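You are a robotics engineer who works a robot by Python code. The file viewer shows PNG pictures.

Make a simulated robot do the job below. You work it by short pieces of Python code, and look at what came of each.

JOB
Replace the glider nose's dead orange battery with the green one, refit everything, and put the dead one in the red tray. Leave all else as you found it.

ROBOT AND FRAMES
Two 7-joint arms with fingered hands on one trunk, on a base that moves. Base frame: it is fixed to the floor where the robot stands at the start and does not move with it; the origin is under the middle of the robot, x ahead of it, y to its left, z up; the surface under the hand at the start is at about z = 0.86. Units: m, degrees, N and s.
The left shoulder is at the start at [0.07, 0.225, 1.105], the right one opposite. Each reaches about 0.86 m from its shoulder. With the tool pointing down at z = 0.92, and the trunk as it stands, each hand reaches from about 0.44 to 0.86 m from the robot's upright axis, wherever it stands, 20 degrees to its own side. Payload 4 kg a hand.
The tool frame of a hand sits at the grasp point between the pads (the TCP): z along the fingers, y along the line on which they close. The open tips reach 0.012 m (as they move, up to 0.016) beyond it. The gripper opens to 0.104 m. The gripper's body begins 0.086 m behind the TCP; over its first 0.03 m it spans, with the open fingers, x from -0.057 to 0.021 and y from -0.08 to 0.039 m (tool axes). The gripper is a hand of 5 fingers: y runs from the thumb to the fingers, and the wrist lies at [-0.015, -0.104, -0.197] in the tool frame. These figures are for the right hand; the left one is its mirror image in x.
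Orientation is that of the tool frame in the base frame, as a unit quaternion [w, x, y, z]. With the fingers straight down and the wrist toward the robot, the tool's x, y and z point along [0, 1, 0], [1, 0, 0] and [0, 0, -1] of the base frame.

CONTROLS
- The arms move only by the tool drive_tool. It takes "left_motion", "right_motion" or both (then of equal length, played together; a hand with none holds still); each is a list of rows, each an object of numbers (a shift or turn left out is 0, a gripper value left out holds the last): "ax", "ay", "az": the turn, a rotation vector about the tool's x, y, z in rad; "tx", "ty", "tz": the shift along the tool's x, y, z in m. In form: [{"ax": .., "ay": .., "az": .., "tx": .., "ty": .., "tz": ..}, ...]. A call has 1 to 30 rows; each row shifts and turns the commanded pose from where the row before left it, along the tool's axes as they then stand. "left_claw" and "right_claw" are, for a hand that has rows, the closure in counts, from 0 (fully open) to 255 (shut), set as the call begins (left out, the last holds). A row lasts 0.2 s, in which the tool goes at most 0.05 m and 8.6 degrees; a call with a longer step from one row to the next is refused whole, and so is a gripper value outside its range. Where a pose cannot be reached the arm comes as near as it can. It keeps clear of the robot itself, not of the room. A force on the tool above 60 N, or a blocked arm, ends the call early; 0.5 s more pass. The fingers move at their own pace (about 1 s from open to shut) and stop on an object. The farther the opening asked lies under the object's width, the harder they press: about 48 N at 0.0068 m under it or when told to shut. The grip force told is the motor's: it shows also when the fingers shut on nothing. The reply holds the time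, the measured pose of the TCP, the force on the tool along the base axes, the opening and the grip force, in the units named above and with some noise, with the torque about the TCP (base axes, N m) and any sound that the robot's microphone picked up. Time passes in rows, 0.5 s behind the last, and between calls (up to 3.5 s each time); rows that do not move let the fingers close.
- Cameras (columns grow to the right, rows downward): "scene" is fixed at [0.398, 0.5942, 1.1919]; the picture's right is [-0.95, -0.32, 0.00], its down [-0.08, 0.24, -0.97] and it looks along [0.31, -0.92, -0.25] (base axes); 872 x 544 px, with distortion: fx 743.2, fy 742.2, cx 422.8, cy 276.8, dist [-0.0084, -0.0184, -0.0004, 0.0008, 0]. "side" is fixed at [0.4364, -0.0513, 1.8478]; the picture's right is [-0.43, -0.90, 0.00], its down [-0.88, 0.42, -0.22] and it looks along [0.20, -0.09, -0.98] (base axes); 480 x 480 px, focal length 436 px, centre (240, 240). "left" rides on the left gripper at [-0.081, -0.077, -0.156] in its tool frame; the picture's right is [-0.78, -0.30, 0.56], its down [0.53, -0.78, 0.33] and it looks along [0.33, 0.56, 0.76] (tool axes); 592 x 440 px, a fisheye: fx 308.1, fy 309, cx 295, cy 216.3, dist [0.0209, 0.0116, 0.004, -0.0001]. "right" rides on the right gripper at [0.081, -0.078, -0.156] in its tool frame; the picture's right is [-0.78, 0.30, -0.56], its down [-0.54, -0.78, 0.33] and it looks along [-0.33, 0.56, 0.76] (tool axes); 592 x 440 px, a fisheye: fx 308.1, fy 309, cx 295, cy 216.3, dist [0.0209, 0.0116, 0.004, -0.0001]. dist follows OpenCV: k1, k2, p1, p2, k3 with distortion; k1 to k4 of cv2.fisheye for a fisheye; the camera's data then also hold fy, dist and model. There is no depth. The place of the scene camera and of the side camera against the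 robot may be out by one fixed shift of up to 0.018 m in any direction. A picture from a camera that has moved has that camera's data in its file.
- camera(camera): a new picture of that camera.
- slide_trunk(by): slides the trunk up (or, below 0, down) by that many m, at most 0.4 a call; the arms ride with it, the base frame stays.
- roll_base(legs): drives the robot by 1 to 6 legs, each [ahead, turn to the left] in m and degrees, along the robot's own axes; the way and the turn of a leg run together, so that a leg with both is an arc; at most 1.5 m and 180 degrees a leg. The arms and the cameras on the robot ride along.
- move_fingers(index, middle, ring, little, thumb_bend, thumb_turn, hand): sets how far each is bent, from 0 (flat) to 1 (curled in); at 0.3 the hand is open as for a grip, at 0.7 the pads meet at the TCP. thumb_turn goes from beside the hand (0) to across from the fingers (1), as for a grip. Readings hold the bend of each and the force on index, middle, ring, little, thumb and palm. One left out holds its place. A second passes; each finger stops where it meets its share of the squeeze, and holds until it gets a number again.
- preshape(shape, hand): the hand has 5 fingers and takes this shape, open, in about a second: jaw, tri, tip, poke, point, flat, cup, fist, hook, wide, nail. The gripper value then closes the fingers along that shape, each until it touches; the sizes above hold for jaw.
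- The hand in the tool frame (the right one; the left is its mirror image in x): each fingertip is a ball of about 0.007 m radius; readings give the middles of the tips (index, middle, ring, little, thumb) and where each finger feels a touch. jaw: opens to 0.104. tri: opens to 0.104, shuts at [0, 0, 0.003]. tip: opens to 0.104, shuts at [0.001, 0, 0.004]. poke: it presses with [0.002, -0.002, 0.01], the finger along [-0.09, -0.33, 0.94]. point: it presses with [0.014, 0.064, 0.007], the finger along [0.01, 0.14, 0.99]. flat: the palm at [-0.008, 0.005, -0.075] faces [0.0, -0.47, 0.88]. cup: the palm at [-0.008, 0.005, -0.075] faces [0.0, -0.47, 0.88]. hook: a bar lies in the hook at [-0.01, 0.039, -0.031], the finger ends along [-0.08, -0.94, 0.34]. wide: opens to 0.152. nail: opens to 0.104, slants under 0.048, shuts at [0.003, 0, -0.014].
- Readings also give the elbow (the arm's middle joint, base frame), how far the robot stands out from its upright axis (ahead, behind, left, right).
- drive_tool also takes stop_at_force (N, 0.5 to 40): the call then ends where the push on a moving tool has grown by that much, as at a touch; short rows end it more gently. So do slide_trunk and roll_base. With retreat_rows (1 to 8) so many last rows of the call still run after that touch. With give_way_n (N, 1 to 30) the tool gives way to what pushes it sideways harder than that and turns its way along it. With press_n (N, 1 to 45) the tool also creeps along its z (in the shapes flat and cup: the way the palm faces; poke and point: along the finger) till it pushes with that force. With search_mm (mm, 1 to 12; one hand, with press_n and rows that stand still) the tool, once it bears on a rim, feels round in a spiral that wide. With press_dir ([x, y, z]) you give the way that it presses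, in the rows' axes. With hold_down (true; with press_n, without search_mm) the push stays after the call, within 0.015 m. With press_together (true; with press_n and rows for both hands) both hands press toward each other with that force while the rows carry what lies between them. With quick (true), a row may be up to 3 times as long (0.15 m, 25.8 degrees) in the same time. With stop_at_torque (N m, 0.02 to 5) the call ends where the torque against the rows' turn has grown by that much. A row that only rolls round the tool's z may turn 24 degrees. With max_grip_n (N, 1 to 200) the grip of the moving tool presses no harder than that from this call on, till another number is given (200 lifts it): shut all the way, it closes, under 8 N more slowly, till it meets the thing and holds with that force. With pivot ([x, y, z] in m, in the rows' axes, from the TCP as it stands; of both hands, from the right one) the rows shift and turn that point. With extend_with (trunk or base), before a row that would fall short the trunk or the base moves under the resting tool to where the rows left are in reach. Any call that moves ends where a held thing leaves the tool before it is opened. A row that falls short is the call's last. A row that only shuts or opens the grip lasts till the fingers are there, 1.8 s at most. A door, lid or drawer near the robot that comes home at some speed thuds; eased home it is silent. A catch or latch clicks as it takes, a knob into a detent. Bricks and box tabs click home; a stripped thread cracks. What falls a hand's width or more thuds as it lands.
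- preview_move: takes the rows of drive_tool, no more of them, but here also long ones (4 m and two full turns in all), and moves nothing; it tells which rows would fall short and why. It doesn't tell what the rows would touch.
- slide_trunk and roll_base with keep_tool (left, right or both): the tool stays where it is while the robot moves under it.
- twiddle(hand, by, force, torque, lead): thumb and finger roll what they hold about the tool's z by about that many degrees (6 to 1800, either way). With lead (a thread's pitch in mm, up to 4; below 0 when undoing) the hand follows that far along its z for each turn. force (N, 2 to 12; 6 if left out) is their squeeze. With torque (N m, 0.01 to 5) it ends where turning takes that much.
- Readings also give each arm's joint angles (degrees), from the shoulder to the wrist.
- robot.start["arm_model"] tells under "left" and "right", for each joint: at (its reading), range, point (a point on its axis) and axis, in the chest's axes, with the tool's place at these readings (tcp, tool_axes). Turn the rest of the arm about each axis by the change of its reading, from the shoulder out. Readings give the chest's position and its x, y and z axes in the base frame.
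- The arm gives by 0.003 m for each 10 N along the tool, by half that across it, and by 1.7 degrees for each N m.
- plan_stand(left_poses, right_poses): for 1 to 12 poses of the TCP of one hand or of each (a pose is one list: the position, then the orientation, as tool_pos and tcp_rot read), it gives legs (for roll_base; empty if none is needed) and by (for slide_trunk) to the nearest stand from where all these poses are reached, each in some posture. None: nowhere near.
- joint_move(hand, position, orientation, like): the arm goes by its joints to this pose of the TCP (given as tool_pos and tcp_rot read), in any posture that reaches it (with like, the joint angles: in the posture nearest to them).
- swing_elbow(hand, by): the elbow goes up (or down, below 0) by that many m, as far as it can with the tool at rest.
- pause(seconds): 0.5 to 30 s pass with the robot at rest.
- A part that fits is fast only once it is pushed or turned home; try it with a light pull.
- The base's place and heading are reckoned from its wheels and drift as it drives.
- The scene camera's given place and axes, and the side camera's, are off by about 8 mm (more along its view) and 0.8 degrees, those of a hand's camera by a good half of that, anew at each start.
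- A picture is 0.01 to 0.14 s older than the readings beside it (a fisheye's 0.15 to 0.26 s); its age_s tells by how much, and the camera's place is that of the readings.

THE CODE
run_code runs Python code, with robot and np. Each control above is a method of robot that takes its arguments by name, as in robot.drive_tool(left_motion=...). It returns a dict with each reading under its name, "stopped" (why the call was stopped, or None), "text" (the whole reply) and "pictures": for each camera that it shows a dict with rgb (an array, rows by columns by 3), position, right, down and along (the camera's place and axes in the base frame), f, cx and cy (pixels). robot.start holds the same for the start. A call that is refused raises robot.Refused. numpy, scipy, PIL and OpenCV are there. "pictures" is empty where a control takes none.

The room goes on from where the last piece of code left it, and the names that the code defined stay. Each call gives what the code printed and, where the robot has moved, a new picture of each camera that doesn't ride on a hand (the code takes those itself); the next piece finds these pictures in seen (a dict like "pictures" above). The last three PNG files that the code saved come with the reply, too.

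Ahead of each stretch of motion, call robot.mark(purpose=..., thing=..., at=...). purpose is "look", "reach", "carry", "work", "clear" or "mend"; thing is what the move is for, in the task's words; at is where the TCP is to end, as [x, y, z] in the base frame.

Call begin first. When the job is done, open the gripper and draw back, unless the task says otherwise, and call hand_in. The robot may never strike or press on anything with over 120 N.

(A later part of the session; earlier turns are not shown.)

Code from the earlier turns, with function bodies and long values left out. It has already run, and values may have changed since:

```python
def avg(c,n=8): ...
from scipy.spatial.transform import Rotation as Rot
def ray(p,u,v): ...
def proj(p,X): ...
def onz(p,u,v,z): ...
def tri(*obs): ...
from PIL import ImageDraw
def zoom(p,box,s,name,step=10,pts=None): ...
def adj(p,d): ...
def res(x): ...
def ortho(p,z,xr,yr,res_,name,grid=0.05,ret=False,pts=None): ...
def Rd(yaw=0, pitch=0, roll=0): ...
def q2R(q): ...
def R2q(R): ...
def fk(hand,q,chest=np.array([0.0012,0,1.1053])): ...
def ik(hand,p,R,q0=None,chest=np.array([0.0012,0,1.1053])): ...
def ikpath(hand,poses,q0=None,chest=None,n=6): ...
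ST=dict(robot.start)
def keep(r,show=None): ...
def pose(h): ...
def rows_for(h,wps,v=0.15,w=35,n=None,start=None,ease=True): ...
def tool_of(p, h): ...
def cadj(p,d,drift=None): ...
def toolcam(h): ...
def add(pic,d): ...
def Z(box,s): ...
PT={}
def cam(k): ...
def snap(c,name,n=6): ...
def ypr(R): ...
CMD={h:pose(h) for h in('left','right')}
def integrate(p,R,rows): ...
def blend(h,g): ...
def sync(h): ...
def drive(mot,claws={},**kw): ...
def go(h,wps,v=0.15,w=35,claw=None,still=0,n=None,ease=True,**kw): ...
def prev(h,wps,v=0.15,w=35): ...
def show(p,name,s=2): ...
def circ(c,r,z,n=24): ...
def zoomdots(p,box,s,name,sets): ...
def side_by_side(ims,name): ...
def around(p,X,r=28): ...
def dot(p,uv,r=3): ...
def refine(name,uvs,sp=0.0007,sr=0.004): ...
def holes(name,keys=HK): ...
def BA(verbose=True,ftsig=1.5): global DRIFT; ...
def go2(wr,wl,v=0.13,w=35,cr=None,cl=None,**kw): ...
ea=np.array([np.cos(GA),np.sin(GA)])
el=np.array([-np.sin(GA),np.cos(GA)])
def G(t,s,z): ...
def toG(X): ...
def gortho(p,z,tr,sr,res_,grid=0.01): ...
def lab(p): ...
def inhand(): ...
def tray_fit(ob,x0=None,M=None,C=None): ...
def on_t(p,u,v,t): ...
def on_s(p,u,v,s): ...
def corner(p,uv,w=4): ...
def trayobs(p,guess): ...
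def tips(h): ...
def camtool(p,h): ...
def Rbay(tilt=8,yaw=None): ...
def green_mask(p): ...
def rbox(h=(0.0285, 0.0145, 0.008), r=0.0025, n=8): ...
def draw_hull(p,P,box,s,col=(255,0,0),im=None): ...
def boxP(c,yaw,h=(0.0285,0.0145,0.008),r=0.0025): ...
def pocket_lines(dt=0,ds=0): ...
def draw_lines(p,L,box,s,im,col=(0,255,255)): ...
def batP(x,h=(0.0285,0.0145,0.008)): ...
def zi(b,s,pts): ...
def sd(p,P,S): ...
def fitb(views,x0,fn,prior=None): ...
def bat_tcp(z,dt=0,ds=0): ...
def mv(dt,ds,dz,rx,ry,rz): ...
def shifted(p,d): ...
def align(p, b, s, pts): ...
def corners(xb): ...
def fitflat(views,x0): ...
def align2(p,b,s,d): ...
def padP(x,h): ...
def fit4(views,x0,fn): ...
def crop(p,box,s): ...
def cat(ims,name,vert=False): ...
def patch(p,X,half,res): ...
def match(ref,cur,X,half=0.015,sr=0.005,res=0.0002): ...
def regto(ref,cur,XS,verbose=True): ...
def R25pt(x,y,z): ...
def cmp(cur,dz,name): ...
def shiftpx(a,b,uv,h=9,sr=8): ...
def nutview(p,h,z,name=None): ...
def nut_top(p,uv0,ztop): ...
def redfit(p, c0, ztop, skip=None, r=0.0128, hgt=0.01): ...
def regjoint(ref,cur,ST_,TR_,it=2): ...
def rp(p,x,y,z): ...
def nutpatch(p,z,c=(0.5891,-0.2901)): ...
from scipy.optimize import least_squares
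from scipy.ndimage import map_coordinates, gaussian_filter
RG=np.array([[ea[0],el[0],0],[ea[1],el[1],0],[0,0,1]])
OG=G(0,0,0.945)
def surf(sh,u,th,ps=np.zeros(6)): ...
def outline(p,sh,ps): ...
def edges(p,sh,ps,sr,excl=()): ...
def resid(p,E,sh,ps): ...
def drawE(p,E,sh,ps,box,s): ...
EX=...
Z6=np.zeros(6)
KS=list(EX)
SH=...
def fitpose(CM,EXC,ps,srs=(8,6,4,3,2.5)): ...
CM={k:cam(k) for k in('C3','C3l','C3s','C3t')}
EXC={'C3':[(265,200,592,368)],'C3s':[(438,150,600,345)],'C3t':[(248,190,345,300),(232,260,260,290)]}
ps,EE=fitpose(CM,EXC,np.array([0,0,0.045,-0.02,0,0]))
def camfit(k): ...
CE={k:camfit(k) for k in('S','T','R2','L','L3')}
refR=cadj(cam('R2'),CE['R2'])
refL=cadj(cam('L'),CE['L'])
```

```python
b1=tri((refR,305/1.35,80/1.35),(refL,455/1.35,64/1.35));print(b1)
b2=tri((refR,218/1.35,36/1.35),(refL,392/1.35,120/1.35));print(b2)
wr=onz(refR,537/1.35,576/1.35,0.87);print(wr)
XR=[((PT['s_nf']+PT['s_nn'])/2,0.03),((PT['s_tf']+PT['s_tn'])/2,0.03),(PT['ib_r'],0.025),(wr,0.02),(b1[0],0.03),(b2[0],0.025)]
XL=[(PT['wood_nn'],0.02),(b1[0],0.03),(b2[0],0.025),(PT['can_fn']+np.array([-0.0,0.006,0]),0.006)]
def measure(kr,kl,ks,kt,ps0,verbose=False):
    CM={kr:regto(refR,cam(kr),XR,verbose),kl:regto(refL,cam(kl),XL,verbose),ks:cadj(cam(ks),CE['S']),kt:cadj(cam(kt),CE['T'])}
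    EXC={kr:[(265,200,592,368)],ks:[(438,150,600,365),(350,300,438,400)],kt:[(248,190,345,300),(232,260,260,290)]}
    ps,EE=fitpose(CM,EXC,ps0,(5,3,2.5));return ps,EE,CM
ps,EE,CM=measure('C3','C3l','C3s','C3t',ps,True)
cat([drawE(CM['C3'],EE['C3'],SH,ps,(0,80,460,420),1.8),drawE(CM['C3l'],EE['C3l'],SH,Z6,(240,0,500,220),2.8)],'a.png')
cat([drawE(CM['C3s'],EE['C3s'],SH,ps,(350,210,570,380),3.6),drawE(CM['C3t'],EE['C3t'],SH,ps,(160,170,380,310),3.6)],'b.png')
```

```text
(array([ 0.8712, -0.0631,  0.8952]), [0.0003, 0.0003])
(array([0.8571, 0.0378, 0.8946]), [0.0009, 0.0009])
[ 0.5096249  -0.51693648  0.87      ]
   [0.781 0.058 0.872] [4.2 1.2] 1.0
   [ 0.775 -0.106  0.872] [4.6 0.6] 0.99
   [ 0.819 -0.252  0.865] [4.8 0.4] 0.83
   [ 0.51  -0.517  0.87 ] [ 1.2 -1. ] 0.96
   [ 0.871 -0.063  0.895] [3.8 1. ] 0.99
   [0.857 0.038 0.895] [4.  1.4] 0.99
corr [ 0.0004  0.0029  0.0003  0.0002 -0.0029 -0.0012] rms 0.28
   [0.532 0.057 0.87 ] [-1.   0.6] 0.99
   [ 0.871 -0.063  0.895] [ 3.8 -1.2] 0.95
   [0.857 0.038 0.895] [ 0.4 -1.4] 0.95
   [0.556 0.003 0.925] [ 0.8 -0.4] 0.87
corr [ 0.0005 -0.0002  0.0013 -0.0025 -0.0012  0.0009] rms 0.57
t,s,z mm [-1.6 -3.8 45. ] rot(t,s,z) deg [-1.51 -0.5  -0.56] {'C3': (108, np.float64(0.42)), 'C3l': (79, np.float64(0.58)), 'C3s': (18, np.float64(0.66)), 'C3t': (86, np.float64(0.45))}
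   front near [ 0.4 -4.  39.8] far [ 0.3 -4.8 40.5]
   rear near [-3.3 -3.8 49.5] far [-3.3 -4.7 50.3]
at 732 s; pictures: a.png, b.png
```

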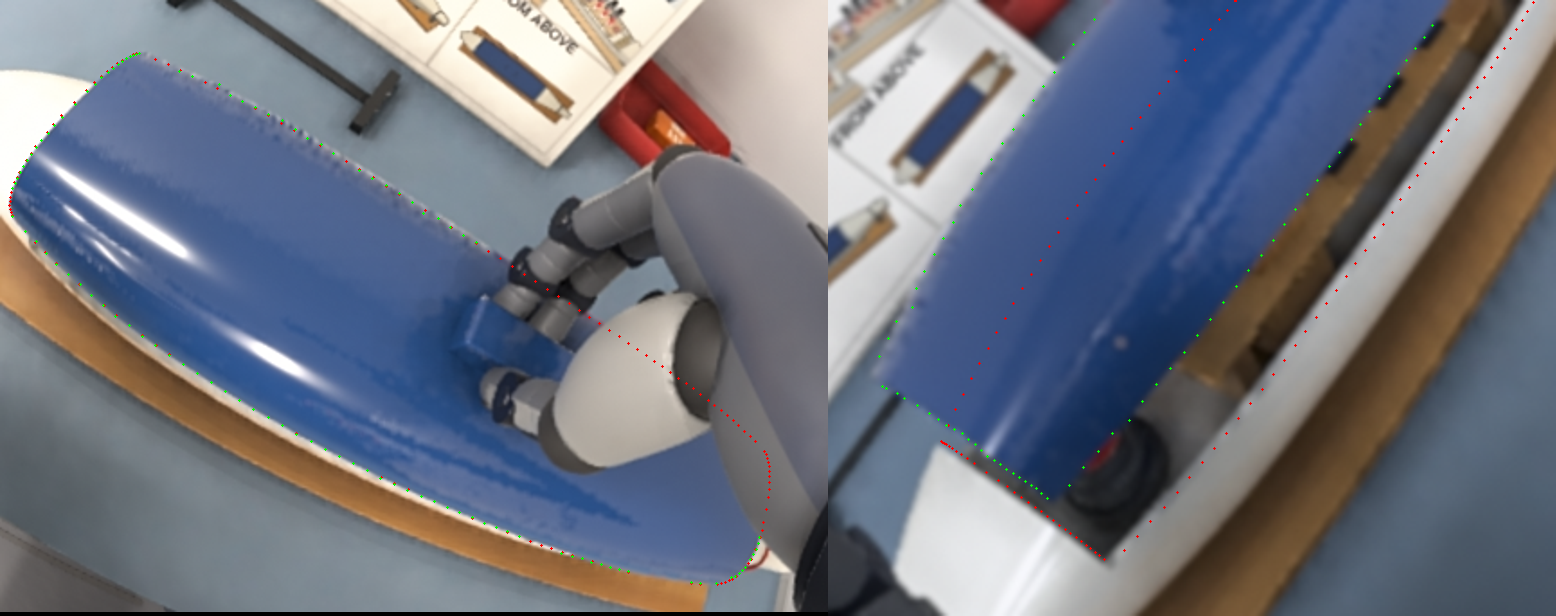

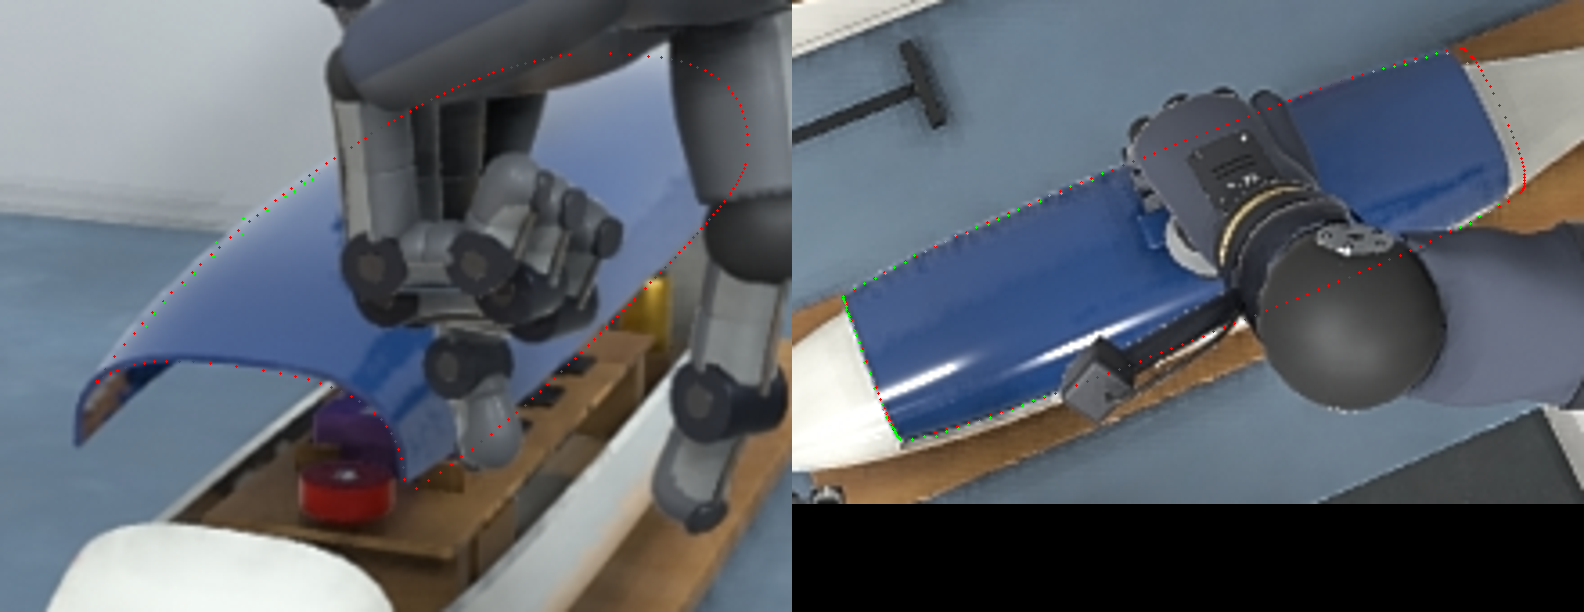

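```python
def corr(ps,zleft,h='right'):
    # TCP pose that brings the canopy from pose ps to zleft above its seat
    p0,R0=CMD[h];D=RG@Rot.from_rotvec(ps[3:]).as_matrix().T@RG.T;c=OG+RG@ps[:3]
    return OG+np.array([0,0,zleft])+D@(p0-c),D@R0
est=np.r_[-0.0006,-0.0034,0.0448,np.radians([-1.2,-0.7,-0.55])]
P1=corr(est,0.030);P2=corr(est,0.017);print(P2[0],ypr(P2[1]))
r=go('right',[P1,P2],v=0.025,w=8,still=1,stop_at_force=3)
for c,k in(('right','C4'),('left','C4l'),('scene','C4s'),('side','C4t')):snap(c,k)
p=cam('T');e=np.zeros(6)
E=edges(p,SH,Z6,2.5,EX['T']);s=least_squares(lambda e:resid(cadj(p,np.r_[0,0,0,e]),E,SH,Z6),np.zeros(3),x_scale=1e-3,loss='soft_l1');CE['T']=np.r_[0,0,0,s.x[:2],0];print(s.x)
CE['T']=np.r_[0,0,0,least_squares(lambda e:resid(cadj(p,np.r_[0,0,0,e,0]),E,SH,Z6),np.zeros(2),x_scale=1e-3,loss='soft_l1').x,0];print(CE['T'])
ps,EE,CM=measure('C4','C4l','C4s','C4t',np.array([0,0,0.017,0,0,0.]),True)
cat([drawE(CM['C4'],EE['C4'],SH,ps,(0,80,460,420),1.8),drawE(CM['C4l'],EE['C4l'],SH,ps,(240,0,500,220),2.8)],'a.png')
cat([drawE(CM['C4s'],EE['C4s'],SH,ps,(350,230,570,400),3.6),drawE(CM['C4t'],EE['C4t'],SH,ps,(160,170,380,310),3.6)],'b.png')
```

```text
[ 0.59518929 -0.18949666  1.00001056] [-1.7, -0.8, 1.2]
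t=734.0 right pos [0.5953, -0.1896, 1.0008] ypr [-1.8, -1.0, 1.1] F [0.0, 0.6, -0.8] Tq [0.04, -0.01, -0.02] w 0.0137 g 25.1 ff [11.9, 11.7, 0.1, 0.1, 23.9, 0.0]
   > right joints allow a turn about the tool's z of: [310.0, -40.0]
[ 0.00075286 -0.00041859 -0.00203013]
[ 0.          0.          0.          0.00078275 -0.0003697   0.        ]
   [0.781 0.058 0.872] [2.  0.4] 1.0
   [ 0.775 -0.106  0.872] [2.6 0.4] 0.99
   [ 0.819 -0.252  0.865] [3.6 0.2] 0.82
   [ 0.51  -0.517  0.87 ] [5. 4.] 0.49
   [ 0.871 -0.063  0.895] [3.6 1. ] 0.99
   [0.857 0.038 0.895] [2.8 1. ] 1.0
corr [ 0.0001  0.0004 -0.0008 -0.005  -0.0025  0.001 ] rms 0.09
   [0.532 0.057 0.87 ] [-1.   0.4] 0.99
   [ 0.871 -0.063  0.895] [ 3.4 -1.2] 0.95
   [0.857 0.038 0.895] [ 0.2 -1.4] 0.95
   [0.556 0.003 0.925] [-0.8 -0.4] 0.89
corr [-0.0003 -0.0006  0.0019 -0.0018 -0.0002 -0.0025] rms 0.35
t,s,z mm [-0.7  0.8 18.4] rot(t,s,z) deg [-0.56  2.77 -0.4 ] {'C4': (102, np.float64(0.9)), 'C4l': (85, np.float64(0.6)), 'C4s': (6, np.float64(0.42)), 'C4t': (99, np.float64(0.8))}
   front near [-0.3  1.  18.7] far [-0.5  0.3 14.6]
   rear near [-2.9  1.  22.4] far [-3.   0.3 18.1]
at 734 s; pictures: scene, side, a.png, b.png
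```

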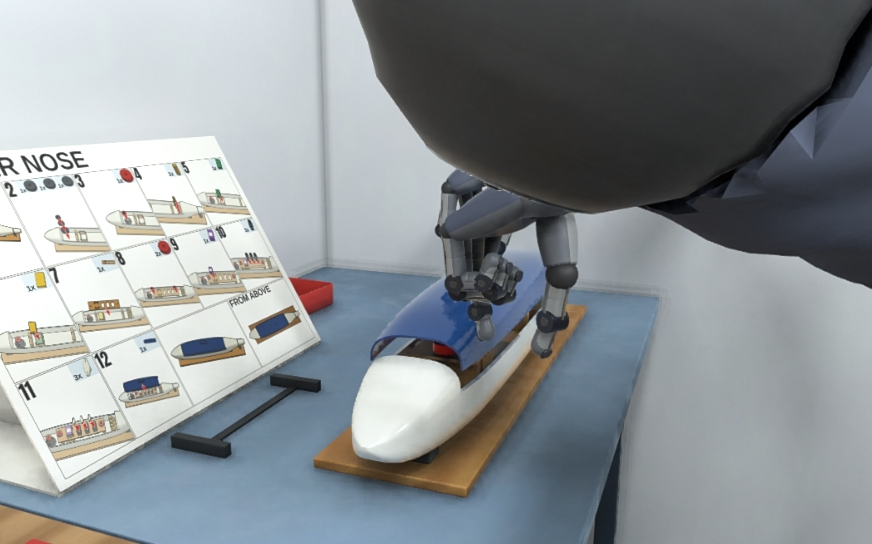

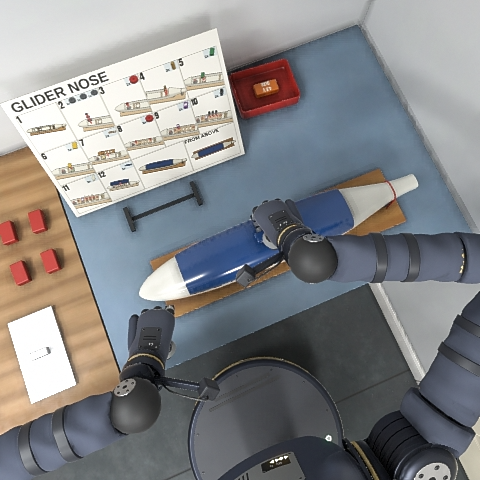

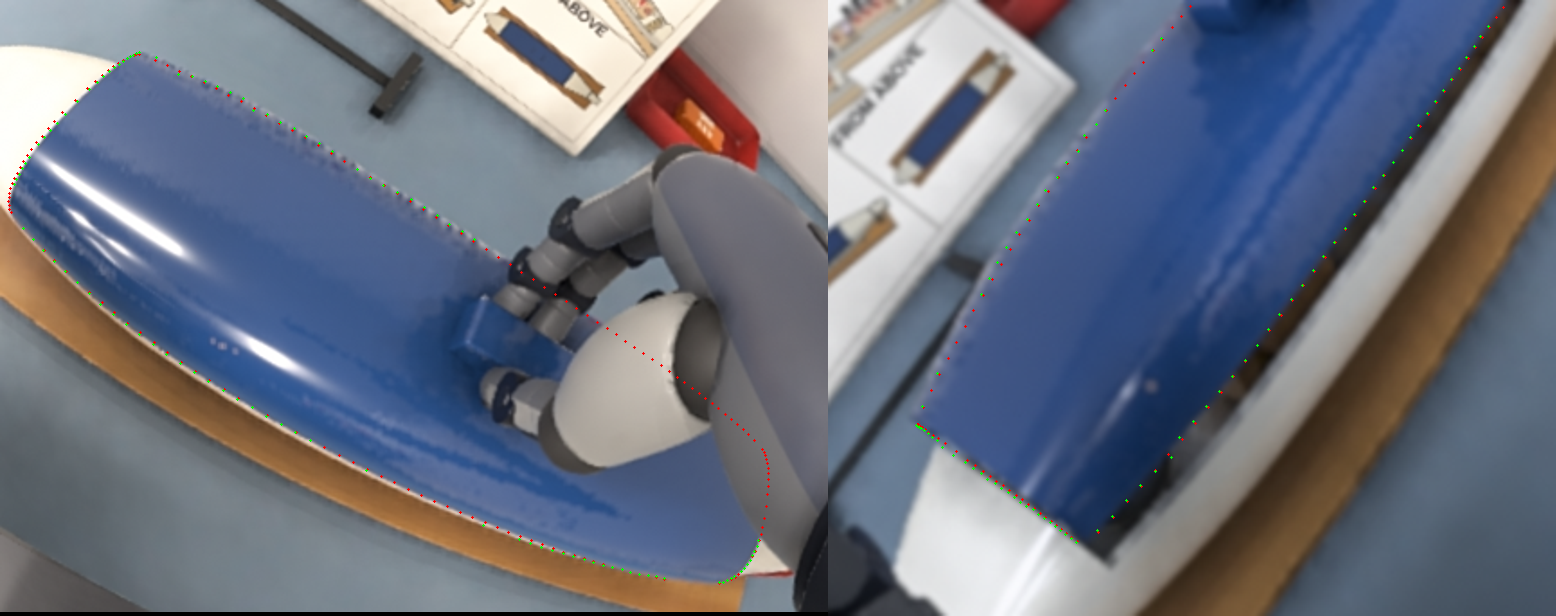

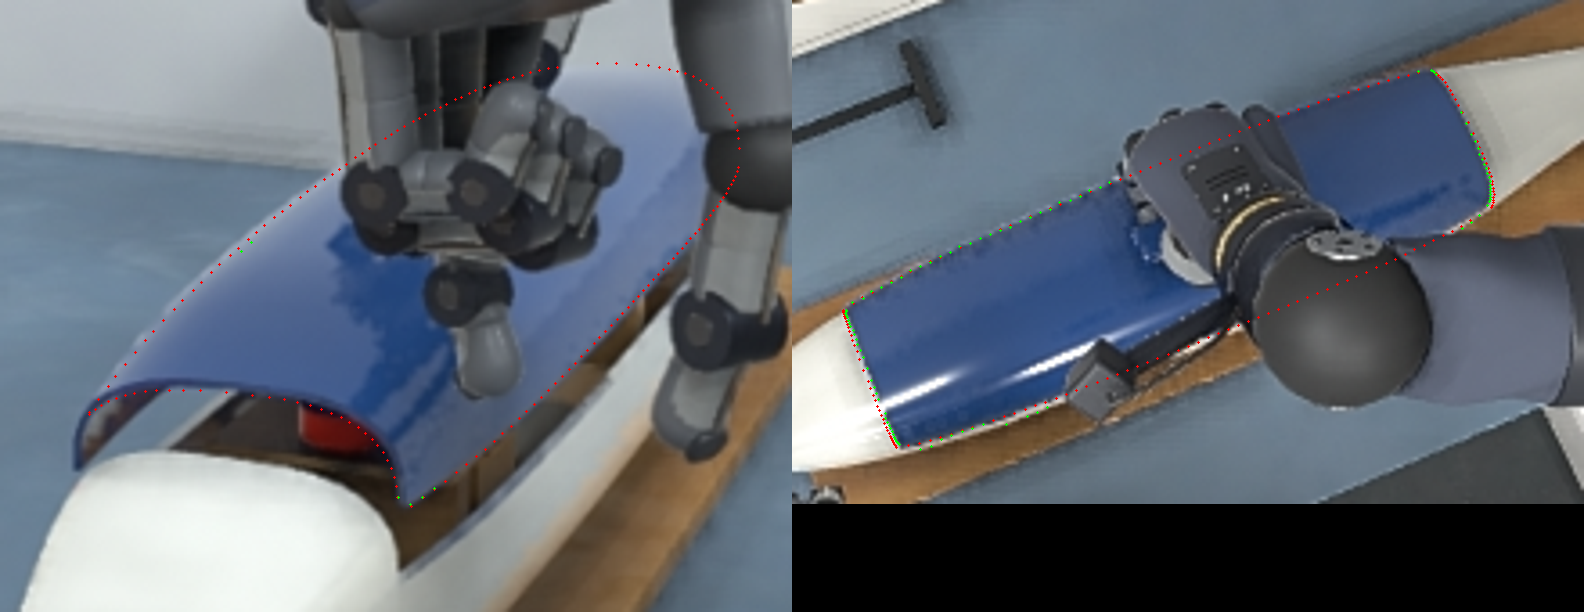

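```python
zoom(cam('C4s'),(362,330,472,400),13,'a.png',step=5)
print(proj(CM['C4s'],np.array([surf(SH,np.array(1.),np.array(th),np.array([0,0,0.018,0,0,0.])) for th in(0.,np.pi/2,np.pi)])))
zoom(cam('S'),(362,330,472,400),13,'b.png',step=5,pts=proj(CM['C4s'],np.array([surf(SH,np.array(1.),np.array(th)) for th in np.linspace(0,np.pi,13)])))
```

```text
[[369.22083128 359.72332314]
 [413.70598701 336.94609767]
 [460.28548568 372.90671568]]
at 734 s; pictures: a.png, b.png
```

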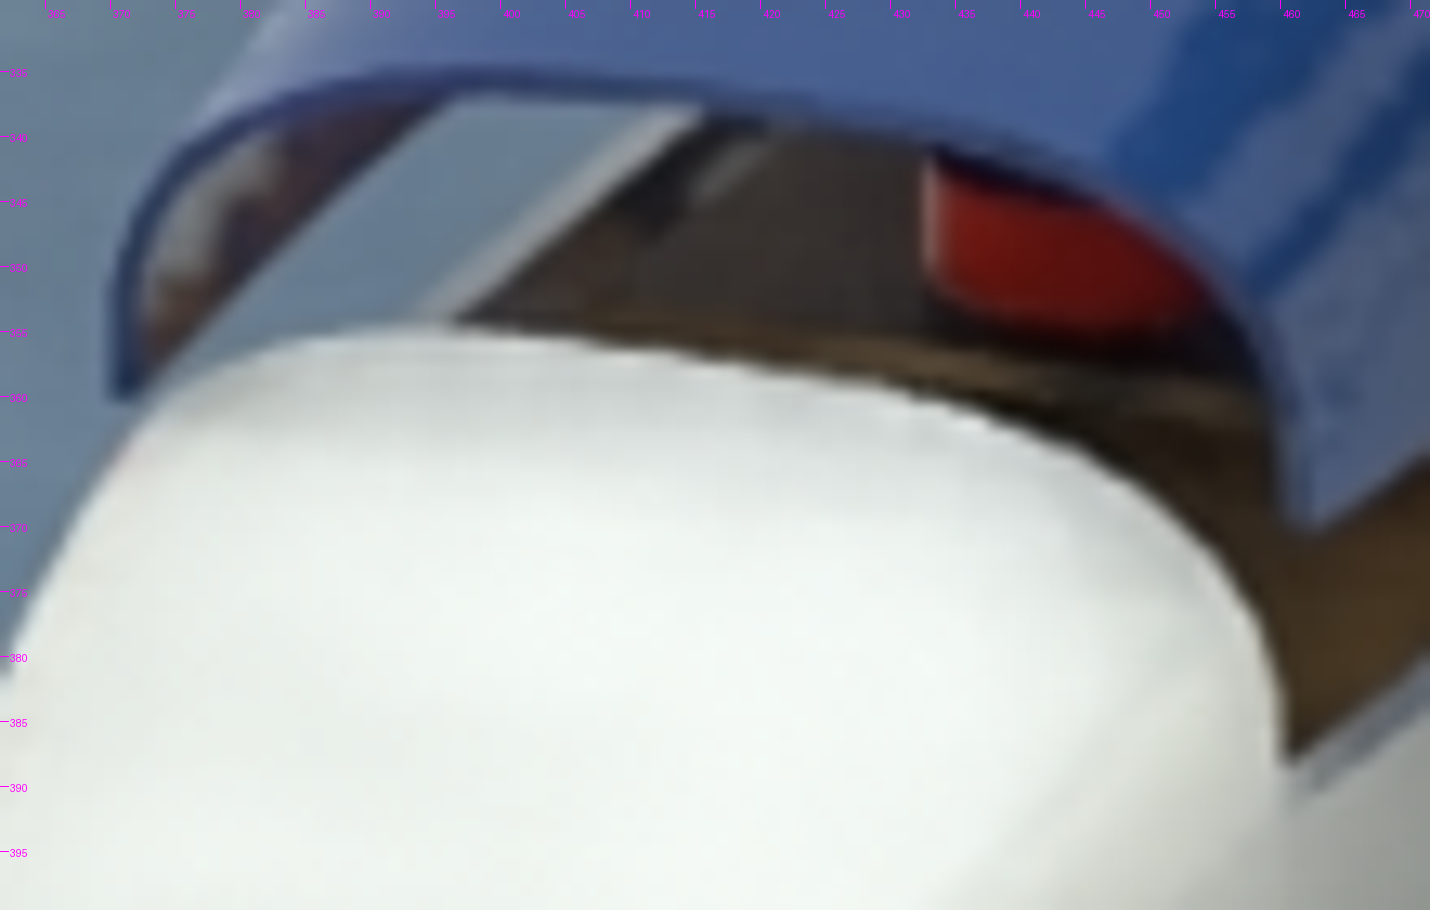

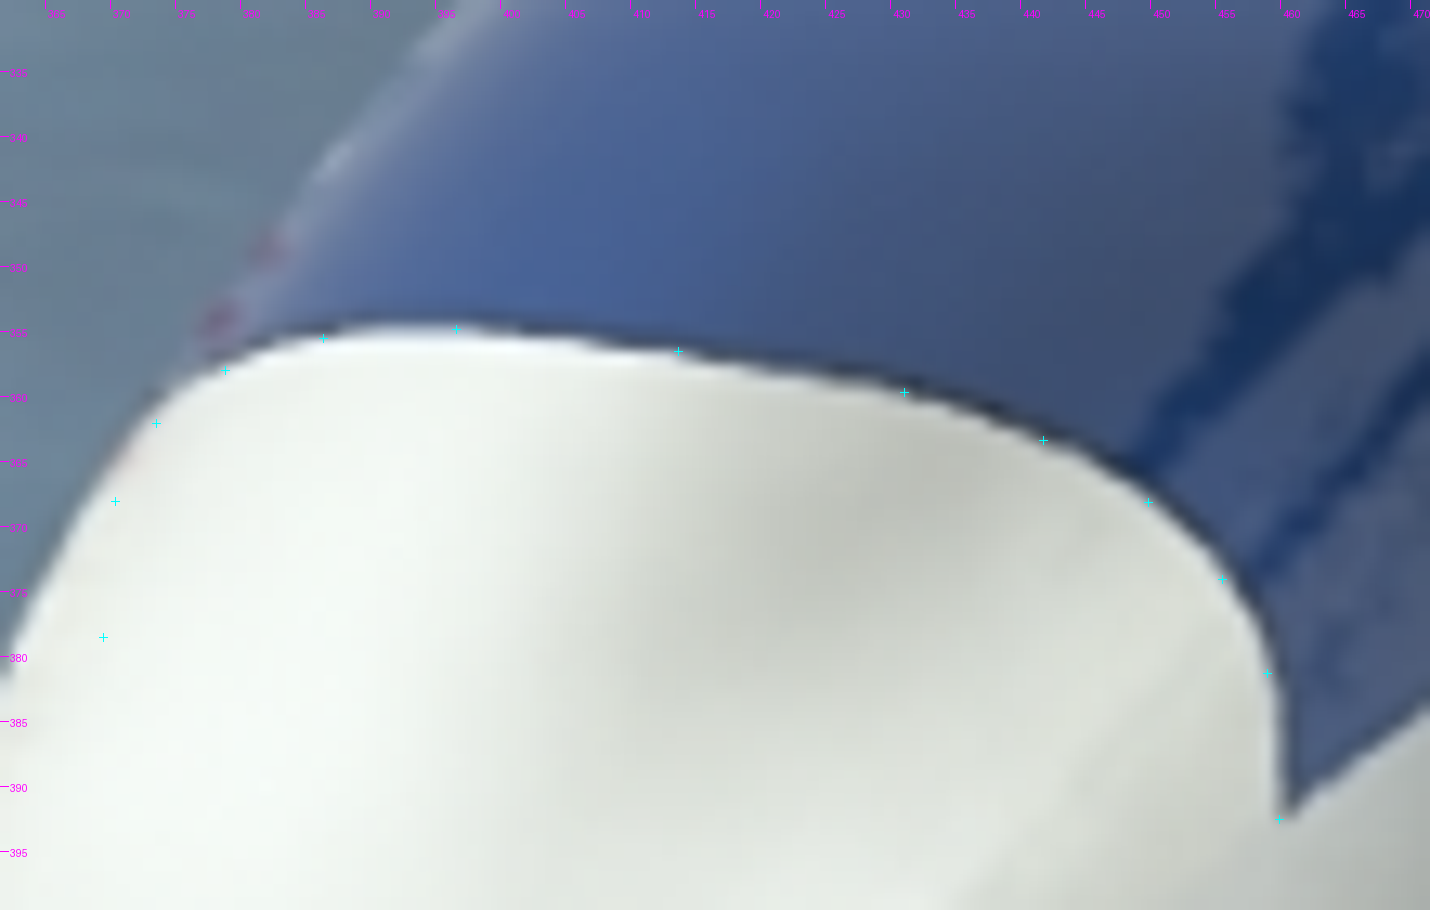

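```python
AP=np.array([(370,355),(370,351),(371.5,345.5),(376,340),(384,336),(393,334.7),(402,334.8),(415,335.7),(428,337.9),(440,341),(450,345.8),(457,351.8),(461,359),(462.2,366)])
AP=AP+np.array([-0.1,0.5])
THs=np.linspace(0,np.pi,721)
def archres(p,q):
    c=proj(p,surf(SH,np.ones_like(THs),THs,q));out=[]
    for a in AP:
        i=np.clip(np.linalg.norm(c-a,axis=1).argmin(),1,len(c)-2);d=c[i+1]-c[i-1];out.append((a-c[i])@np.array([-d[1],d[0]])/np.linalg.norm(d))
    return np.r_[out,c[0]-np.array([369.8,360.3]),c[-1]-np.array([462.0,370.8])]
def joint(w,free):
    def f(x):
        q=x[:6];er=x[6:12];elf=x[12:18]
        pr_=cadj(CM['C4'],er);pl_=cadj(CM['C4l'],elf)
        return np.r_[w[0]*resid(pr_,EE['C4'],SH,q),w[1]*resid(pl_,EE['C4l'],SH,q),w[2]*resid(CM['C4t'],EE['C4t'],SH,q),w[3]*archres(CM['C4s'],q),er/free,elf/free]
    s=least_squares(f,np.r_[ps,np.zeros(12)],x_scale=1e-3,loss='soft_l1',f_scale=0.7);q=s.x[:6]
    print(w,'t,s,z',(q[:3]*1000).round(1),'rot',np.degrees(q[3:]).round(2),'arch',np.abs(archres(CM['C4s'],q)).mean().round(2),s.x[6:].round(4));return q
fr=np.r_[[0.0007]*3,[0.002]*3]
q1=joint((0.5,0.5,0.5,2),fr);q2=joint((0.5,0.5,0.5,2),fr/5);q3=joint((0,0.5,0.5,2),fr/5);q4=joint((0.5,0,0.5,2),fr/5)
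cat([crop(cam('T_in'),(315,175,375,245),12),drawE(CM['C4t'],EE['C4t'],SH,q1,(315,175,375,245),12)],'a.png')
im=drawE(CM['C4t'],EE['C4t'][:0],SH,Z6,(315,175,375,245),12);pT=dict(CM['C4t']);pT['rgb']=cam('T_in')['rgb']
cat([drawE(pT,EE['C4t'][:0],SH,Z6,(315,175,375,245),12),drawE(pT,EE['C4t'][:0],SH,Z6,(160,235,220,305),12)],'b.png')
```

```text
(0.5, 0.5, 0.5, 2) t,s,z [-0.9  0.1 18.4] rot [ 0.14  1.46 -0.14] arch 0.4 [-0.0008 -0.0005  0.0001  0.0015 -0.0015 -0.0004  0.0009 -0.0005 -0.0002
  0.0015  0.001   0.001 ]
(0.5, 0.5, 0.5, 2) t,s,z [-1.1  0.1 19.1] rot [-0.1   1.58 -0.26] arch 0.41 [-0.0001 -0.0002 -0.0001  0.0002 -0.0002  0.0001  0.0004 -0.0002 -0.
  0.0003  0.0003  0.0001]
(0, 0.5, 0.5, 2) t,s,z [-0.6  1.3 19.2] rot [0.03 1.49 0.11] arch 0.33 [ 0.      0.      0.     -0.     -0.     -0.      0.     -0.     -0.
  0.0001  0.0001  0.    ]
(0.5, 0, 0.5, 2) t,s,z [-1.3 -0.7 18.5] rot [ 0.01  1.27 -0.3 ] arch 0.46 [-0.     -0.     -0.      0.0001 -0.0001  0.      0.      0.      0.
  0.      0.      0.    ]
at 734 s; pictures: a.png, b.png
```

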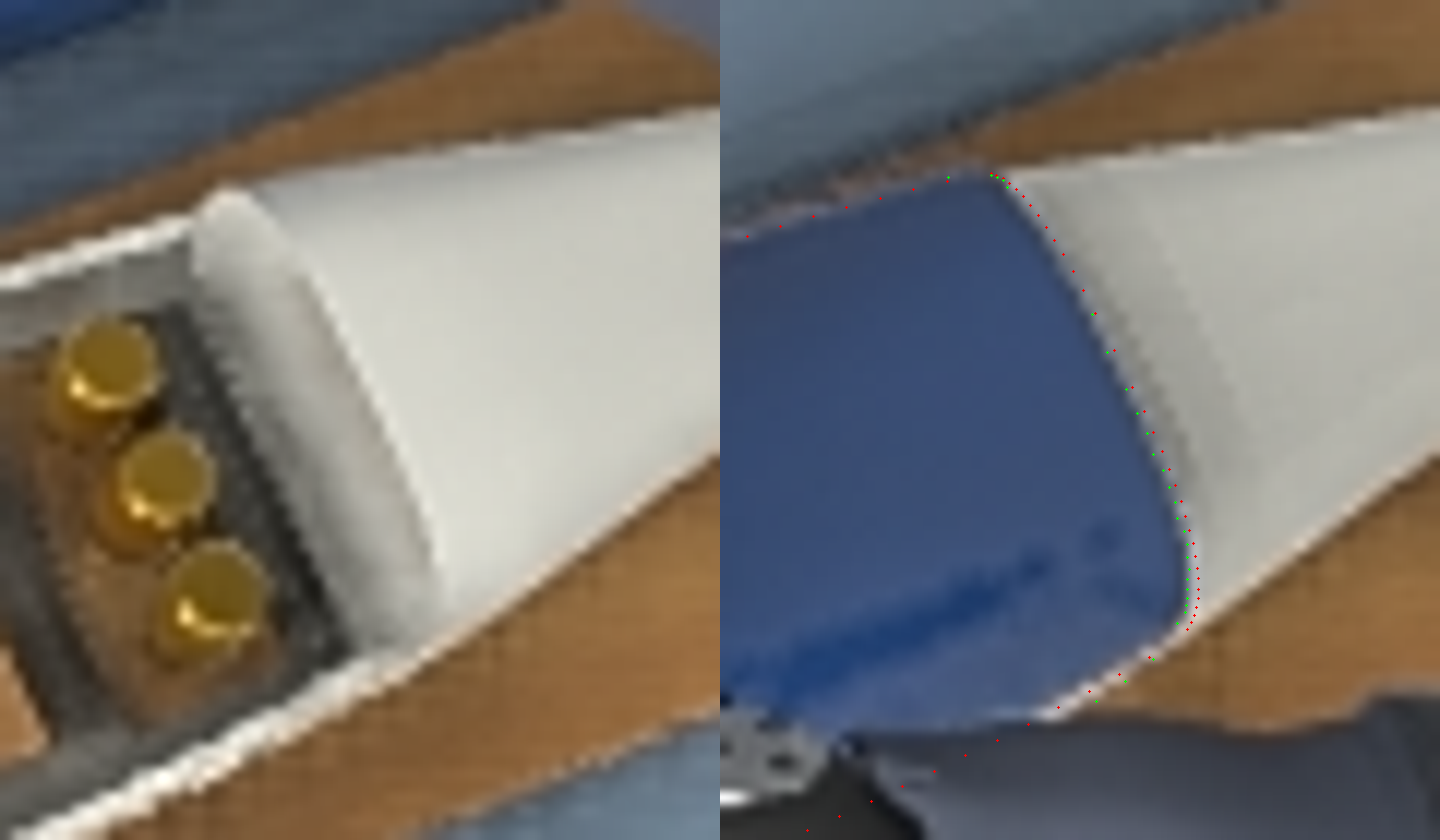

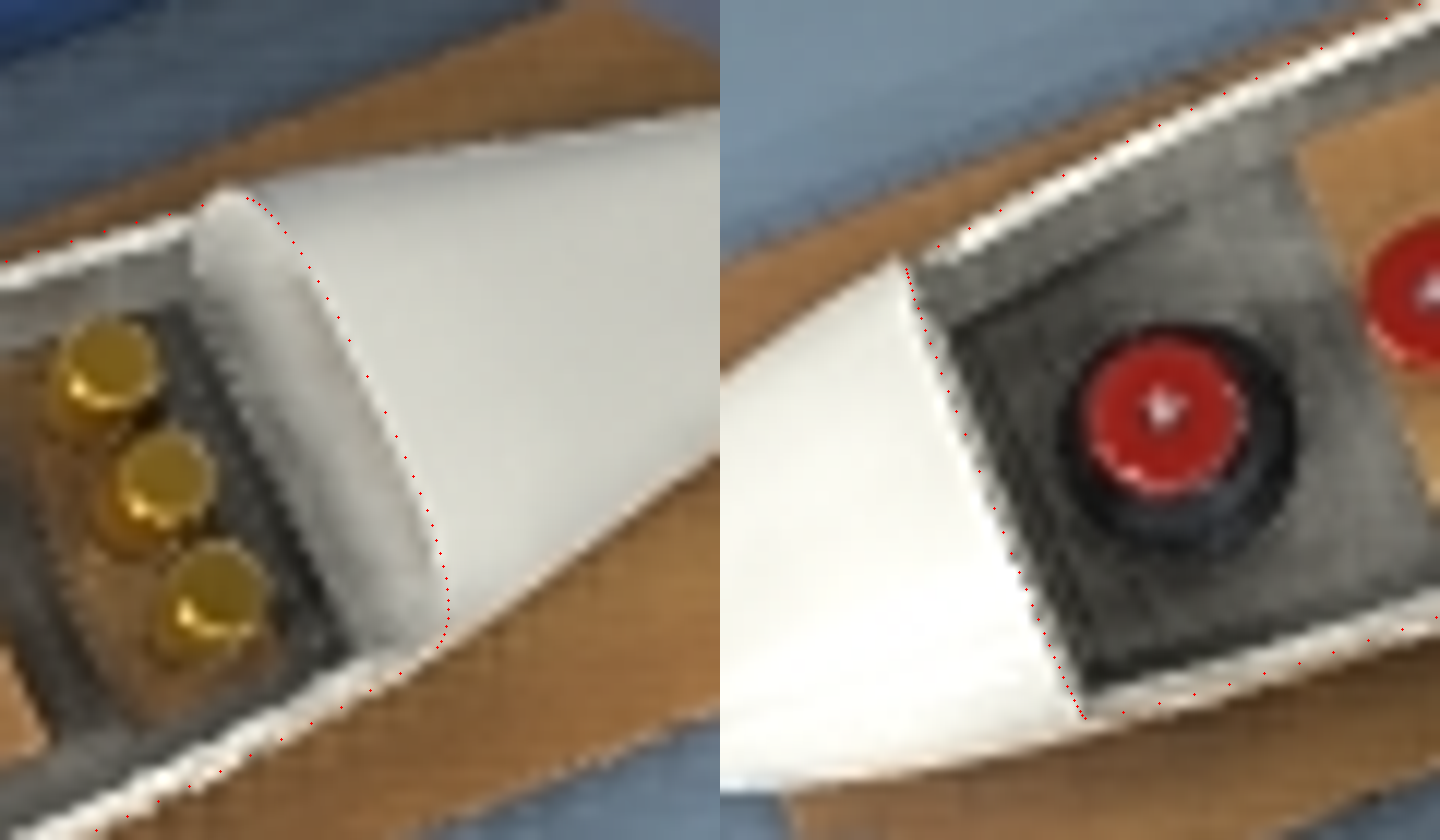

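```python
est=np.r_[-0.0008,0.0003,0.0187,np.radians([0.05,1.4,-0.12])]
P1=corr(est,0.013);P2=corr(est,-0.002);print(P2[0],ypr(P2[1]));SEAT=corr(est,0.0)
robot.mark(purpose='carry',thing='canopy onto the glider nose',at=[float(x) for x in SEAT[0]])
r=go('right',[P1,P2],v=0.010,w=4,ease=False,stop_at_force=4)
for c,k in(('right','C5'),('left','C5l'),('scene','C5s'),('side','C5t')):snap(c,k)
cat([crop(cam(k),(362,330,522,410),5) for k in('S','C5s')],'a.png')
cat([crop(cam('C5'),(0,80,460,420),1.8),crop(cam('C5l'),(240,0,500,220),2.8)],'b.png')
```

```text
[ 0.59512323 -0.18979137  0.97965133] [-1.6, 0.5, 1.1]
STOPPED: stopped in row 11 (right hand): the force on the tool changed by as much as was asked; the commanded pose now lies on the row's line, as far along as the tool got
t=737.0 right pos [0.5947, -0.1903, 0.9811] ypr [-1.9, 0.4, 1.1] F [-0.3, -0.1, -0.9] Tq [-0.02, -0.03, -0.05] w 0.0124 g 24.3 ff [11.0, 13.4, 0.1, 0.1, 23.6, 0.0]
   > right joints allow a turn about the tool's z of: [310.0, -40.0]
   > heard: snap
   > stopped in row 11 (right hand): the force on the tool changed by as much as was asked; the commanded pose now lies on the row's line, as far along as the tool got
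at 737 s; pictures: scene, side, a.png, b.png
```

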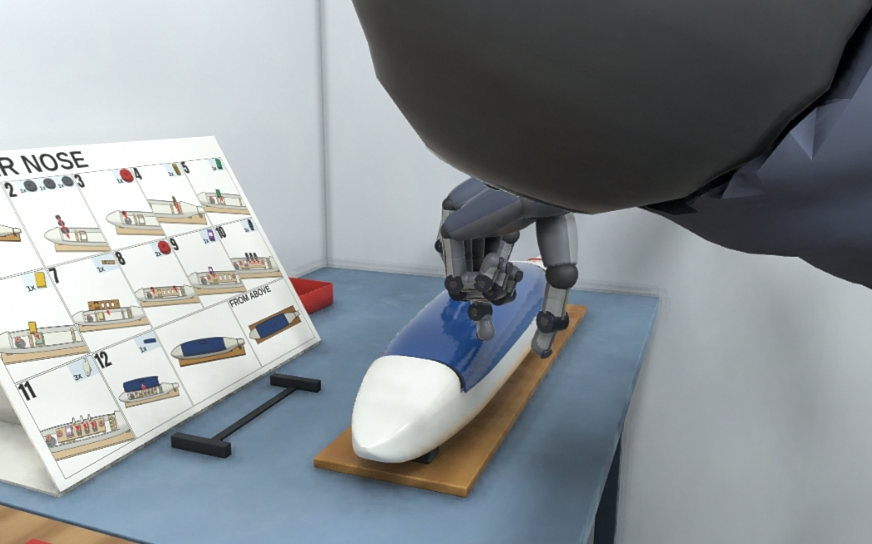

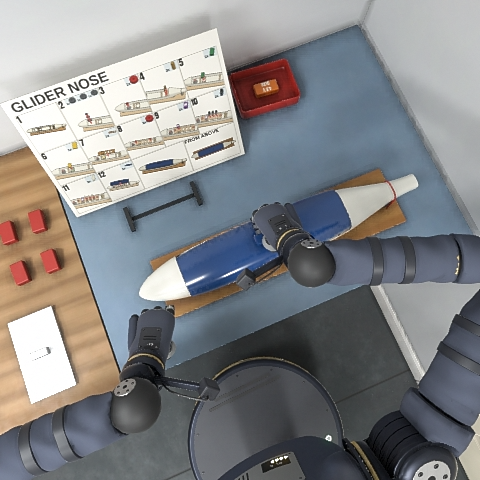

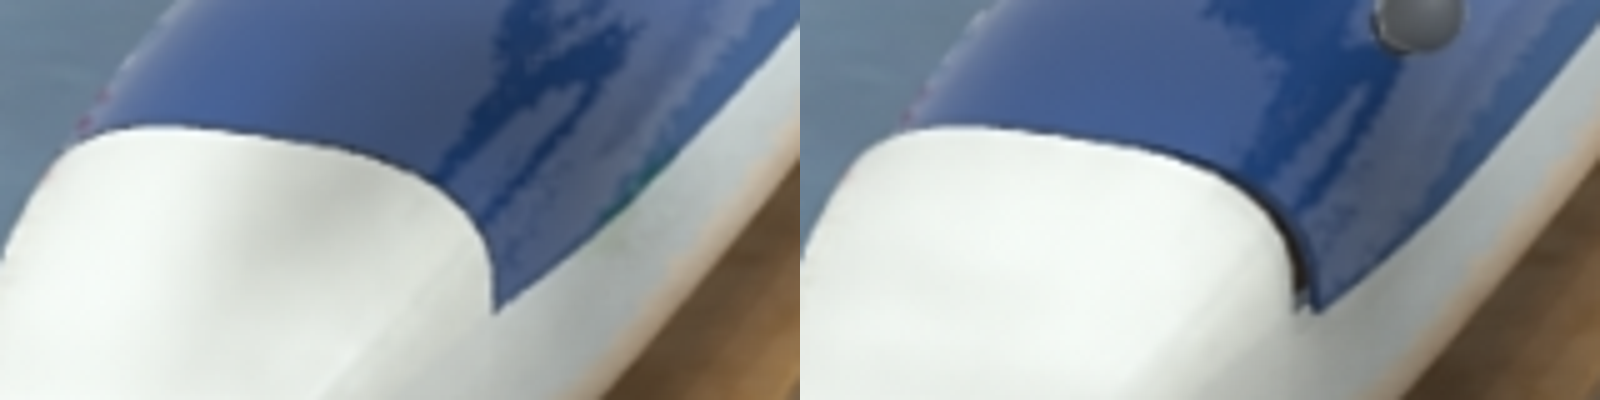

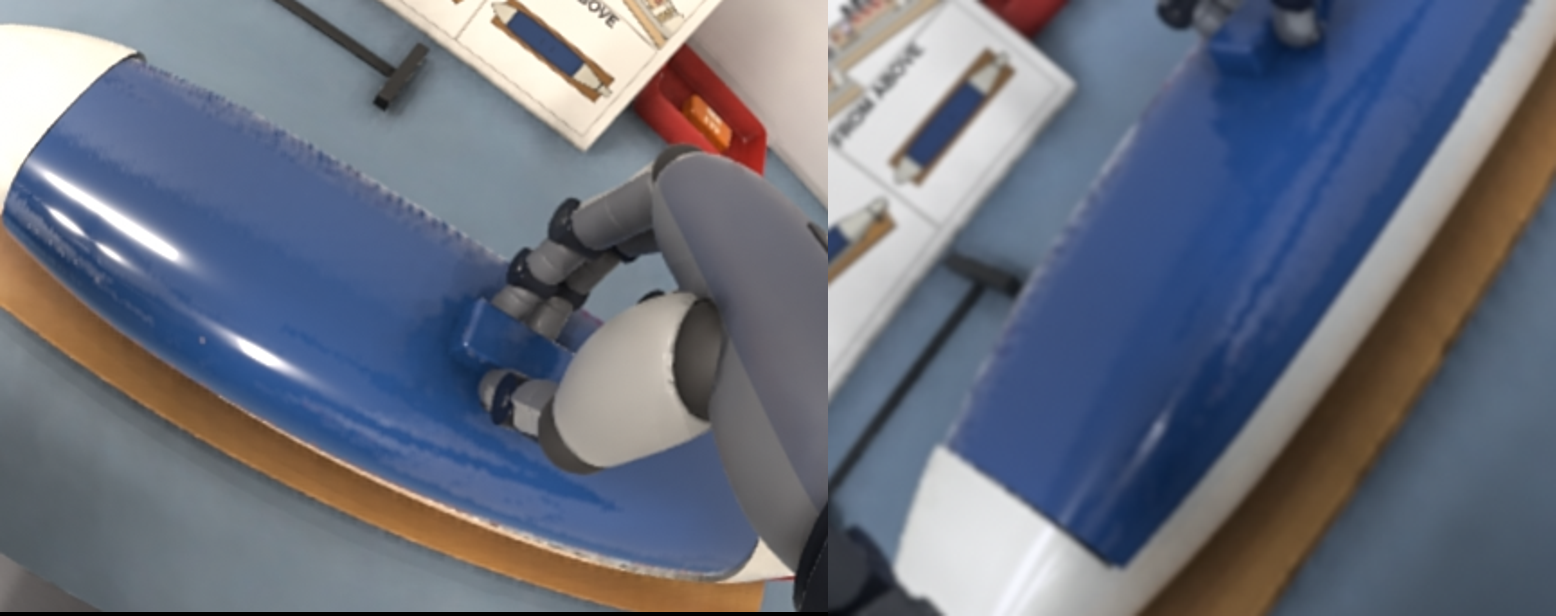

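```python
def measure2(kr,kl,ks,kt,ps0,verbose=False):
    CM={kr:regto(refR,cam(kr),XR,verbose),kl:regto(refL,cam(kl),XL[:3],verbose),ks:cadj(cam(ks),CE['S']),kt:cadj(cam(kt),CE['T'])}
    EXC={kr:[(265,200,592,368)],kl:[(360,0,440,25)],ks:[(438,150,600,345),(350,350,470,400)],kt:[(248,190,345,300),(232,260,260,290)]}
    ps,EE=fitpose(CM,EXC,ps0,(5,3,2.5));return ps,EE,CM
ps,EE,CM=measure2('C5','C5l','C5s','C5t',np.array([0,0,0.0,0,0,0.015]),True)
cat([drawE(CM['C5'],EE['C5'],SH,Z6,(0,80,460,420),1.8),drawE(CM['C5l'],EE['C5l'],SH,Z6,(240,0,500,220),2.8)],'a.png')
cat([crop(cam('T_in'),(315,175,375,245),12),crop(CM['C5t'],(315,175,375,245),12)],'b.png')
cat([crop(cam(k),(280,340,460,420),6) for k in('R3','C5')],'c.png',True)
r=robot.pause(seconds=0.5);keep(r,'right');print(ST['right_fingertips'],ST['right_touch'])
```

```text
[0.781 0.058 0.872] [1.6 0.6] 0.99
   [ 0.775 -0.106  0.872] [1.6 0.2] 0.99
   [ 0.819 -0.252  0.865] [ 3.4 -0.4] 0.83
   [ 0.51  -0.517  0.87 ] [5.  3.4] 0.19
   [ 0.871 -0.063  0.895] [4.8 0. ] 0.93
   [0.857 0.038 0.895] [4.6 1.6] 0.97
corr [ 0.     -0.0004  0.     -0.0052 -0.0024 -0.0015] rms 0.37
   [0.532 0.057 0.87 ] [-0.8  0.4] 0.98
   [ 0.871 -0.063  0.895] [ 4.2 -1.2] 0.94
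   [0.857 0.038 0.895] [ 0.8 -1.4] 0.95
corr [-0.0002 -0.0011  0.0016 -0.0032 -0.     -0.0021] rms 0.39
t,s,z mm [ 1.   1.  -0.3] rot(t,s,z) deg [-0.61  0.37  1.13] {'C5': (92, np.float64(0.96)), 'C5l': (94, np.float64(0.43)), 'C5s': (26, np.float64(0.49)), 'C5t': (98, np.float64(0.55))}
   front near [-2.7 -0.1 -2. ] far [-2.7  1.6 -2.5]
   rear near [ 4.6 -0.1  1.9] far [4.6 1.7 1.3]
t=737.5 right pos [0.5947, -0.1902, 0.9811] ypr [-1.9, 0.3, 1.1] F [-0.9, -0.8, -2.0] Tq [-0.03, -0.01, -0.06] w 0.0124 g 24.7 ff [11.0, 13.2, 0.1, 0.1, 23.3, 0.0]
[[0.0067, 0.0119, 0.0039], [-0.0072, 0.0132, 0.0034], [-0.0247, -0.0041, -0.0649], [-0.0368, -0.0058, -0.0709], [-0.0015, -0.0159, 0.003]] [[0.0071, 0.0073, 0.0043], [-0.007, 0.0096, 0.005], None, None, [-0.0008, -0.0124, 0.003]]
at 737 s; pictures: scene, side, a.png, b.png, c.png
```

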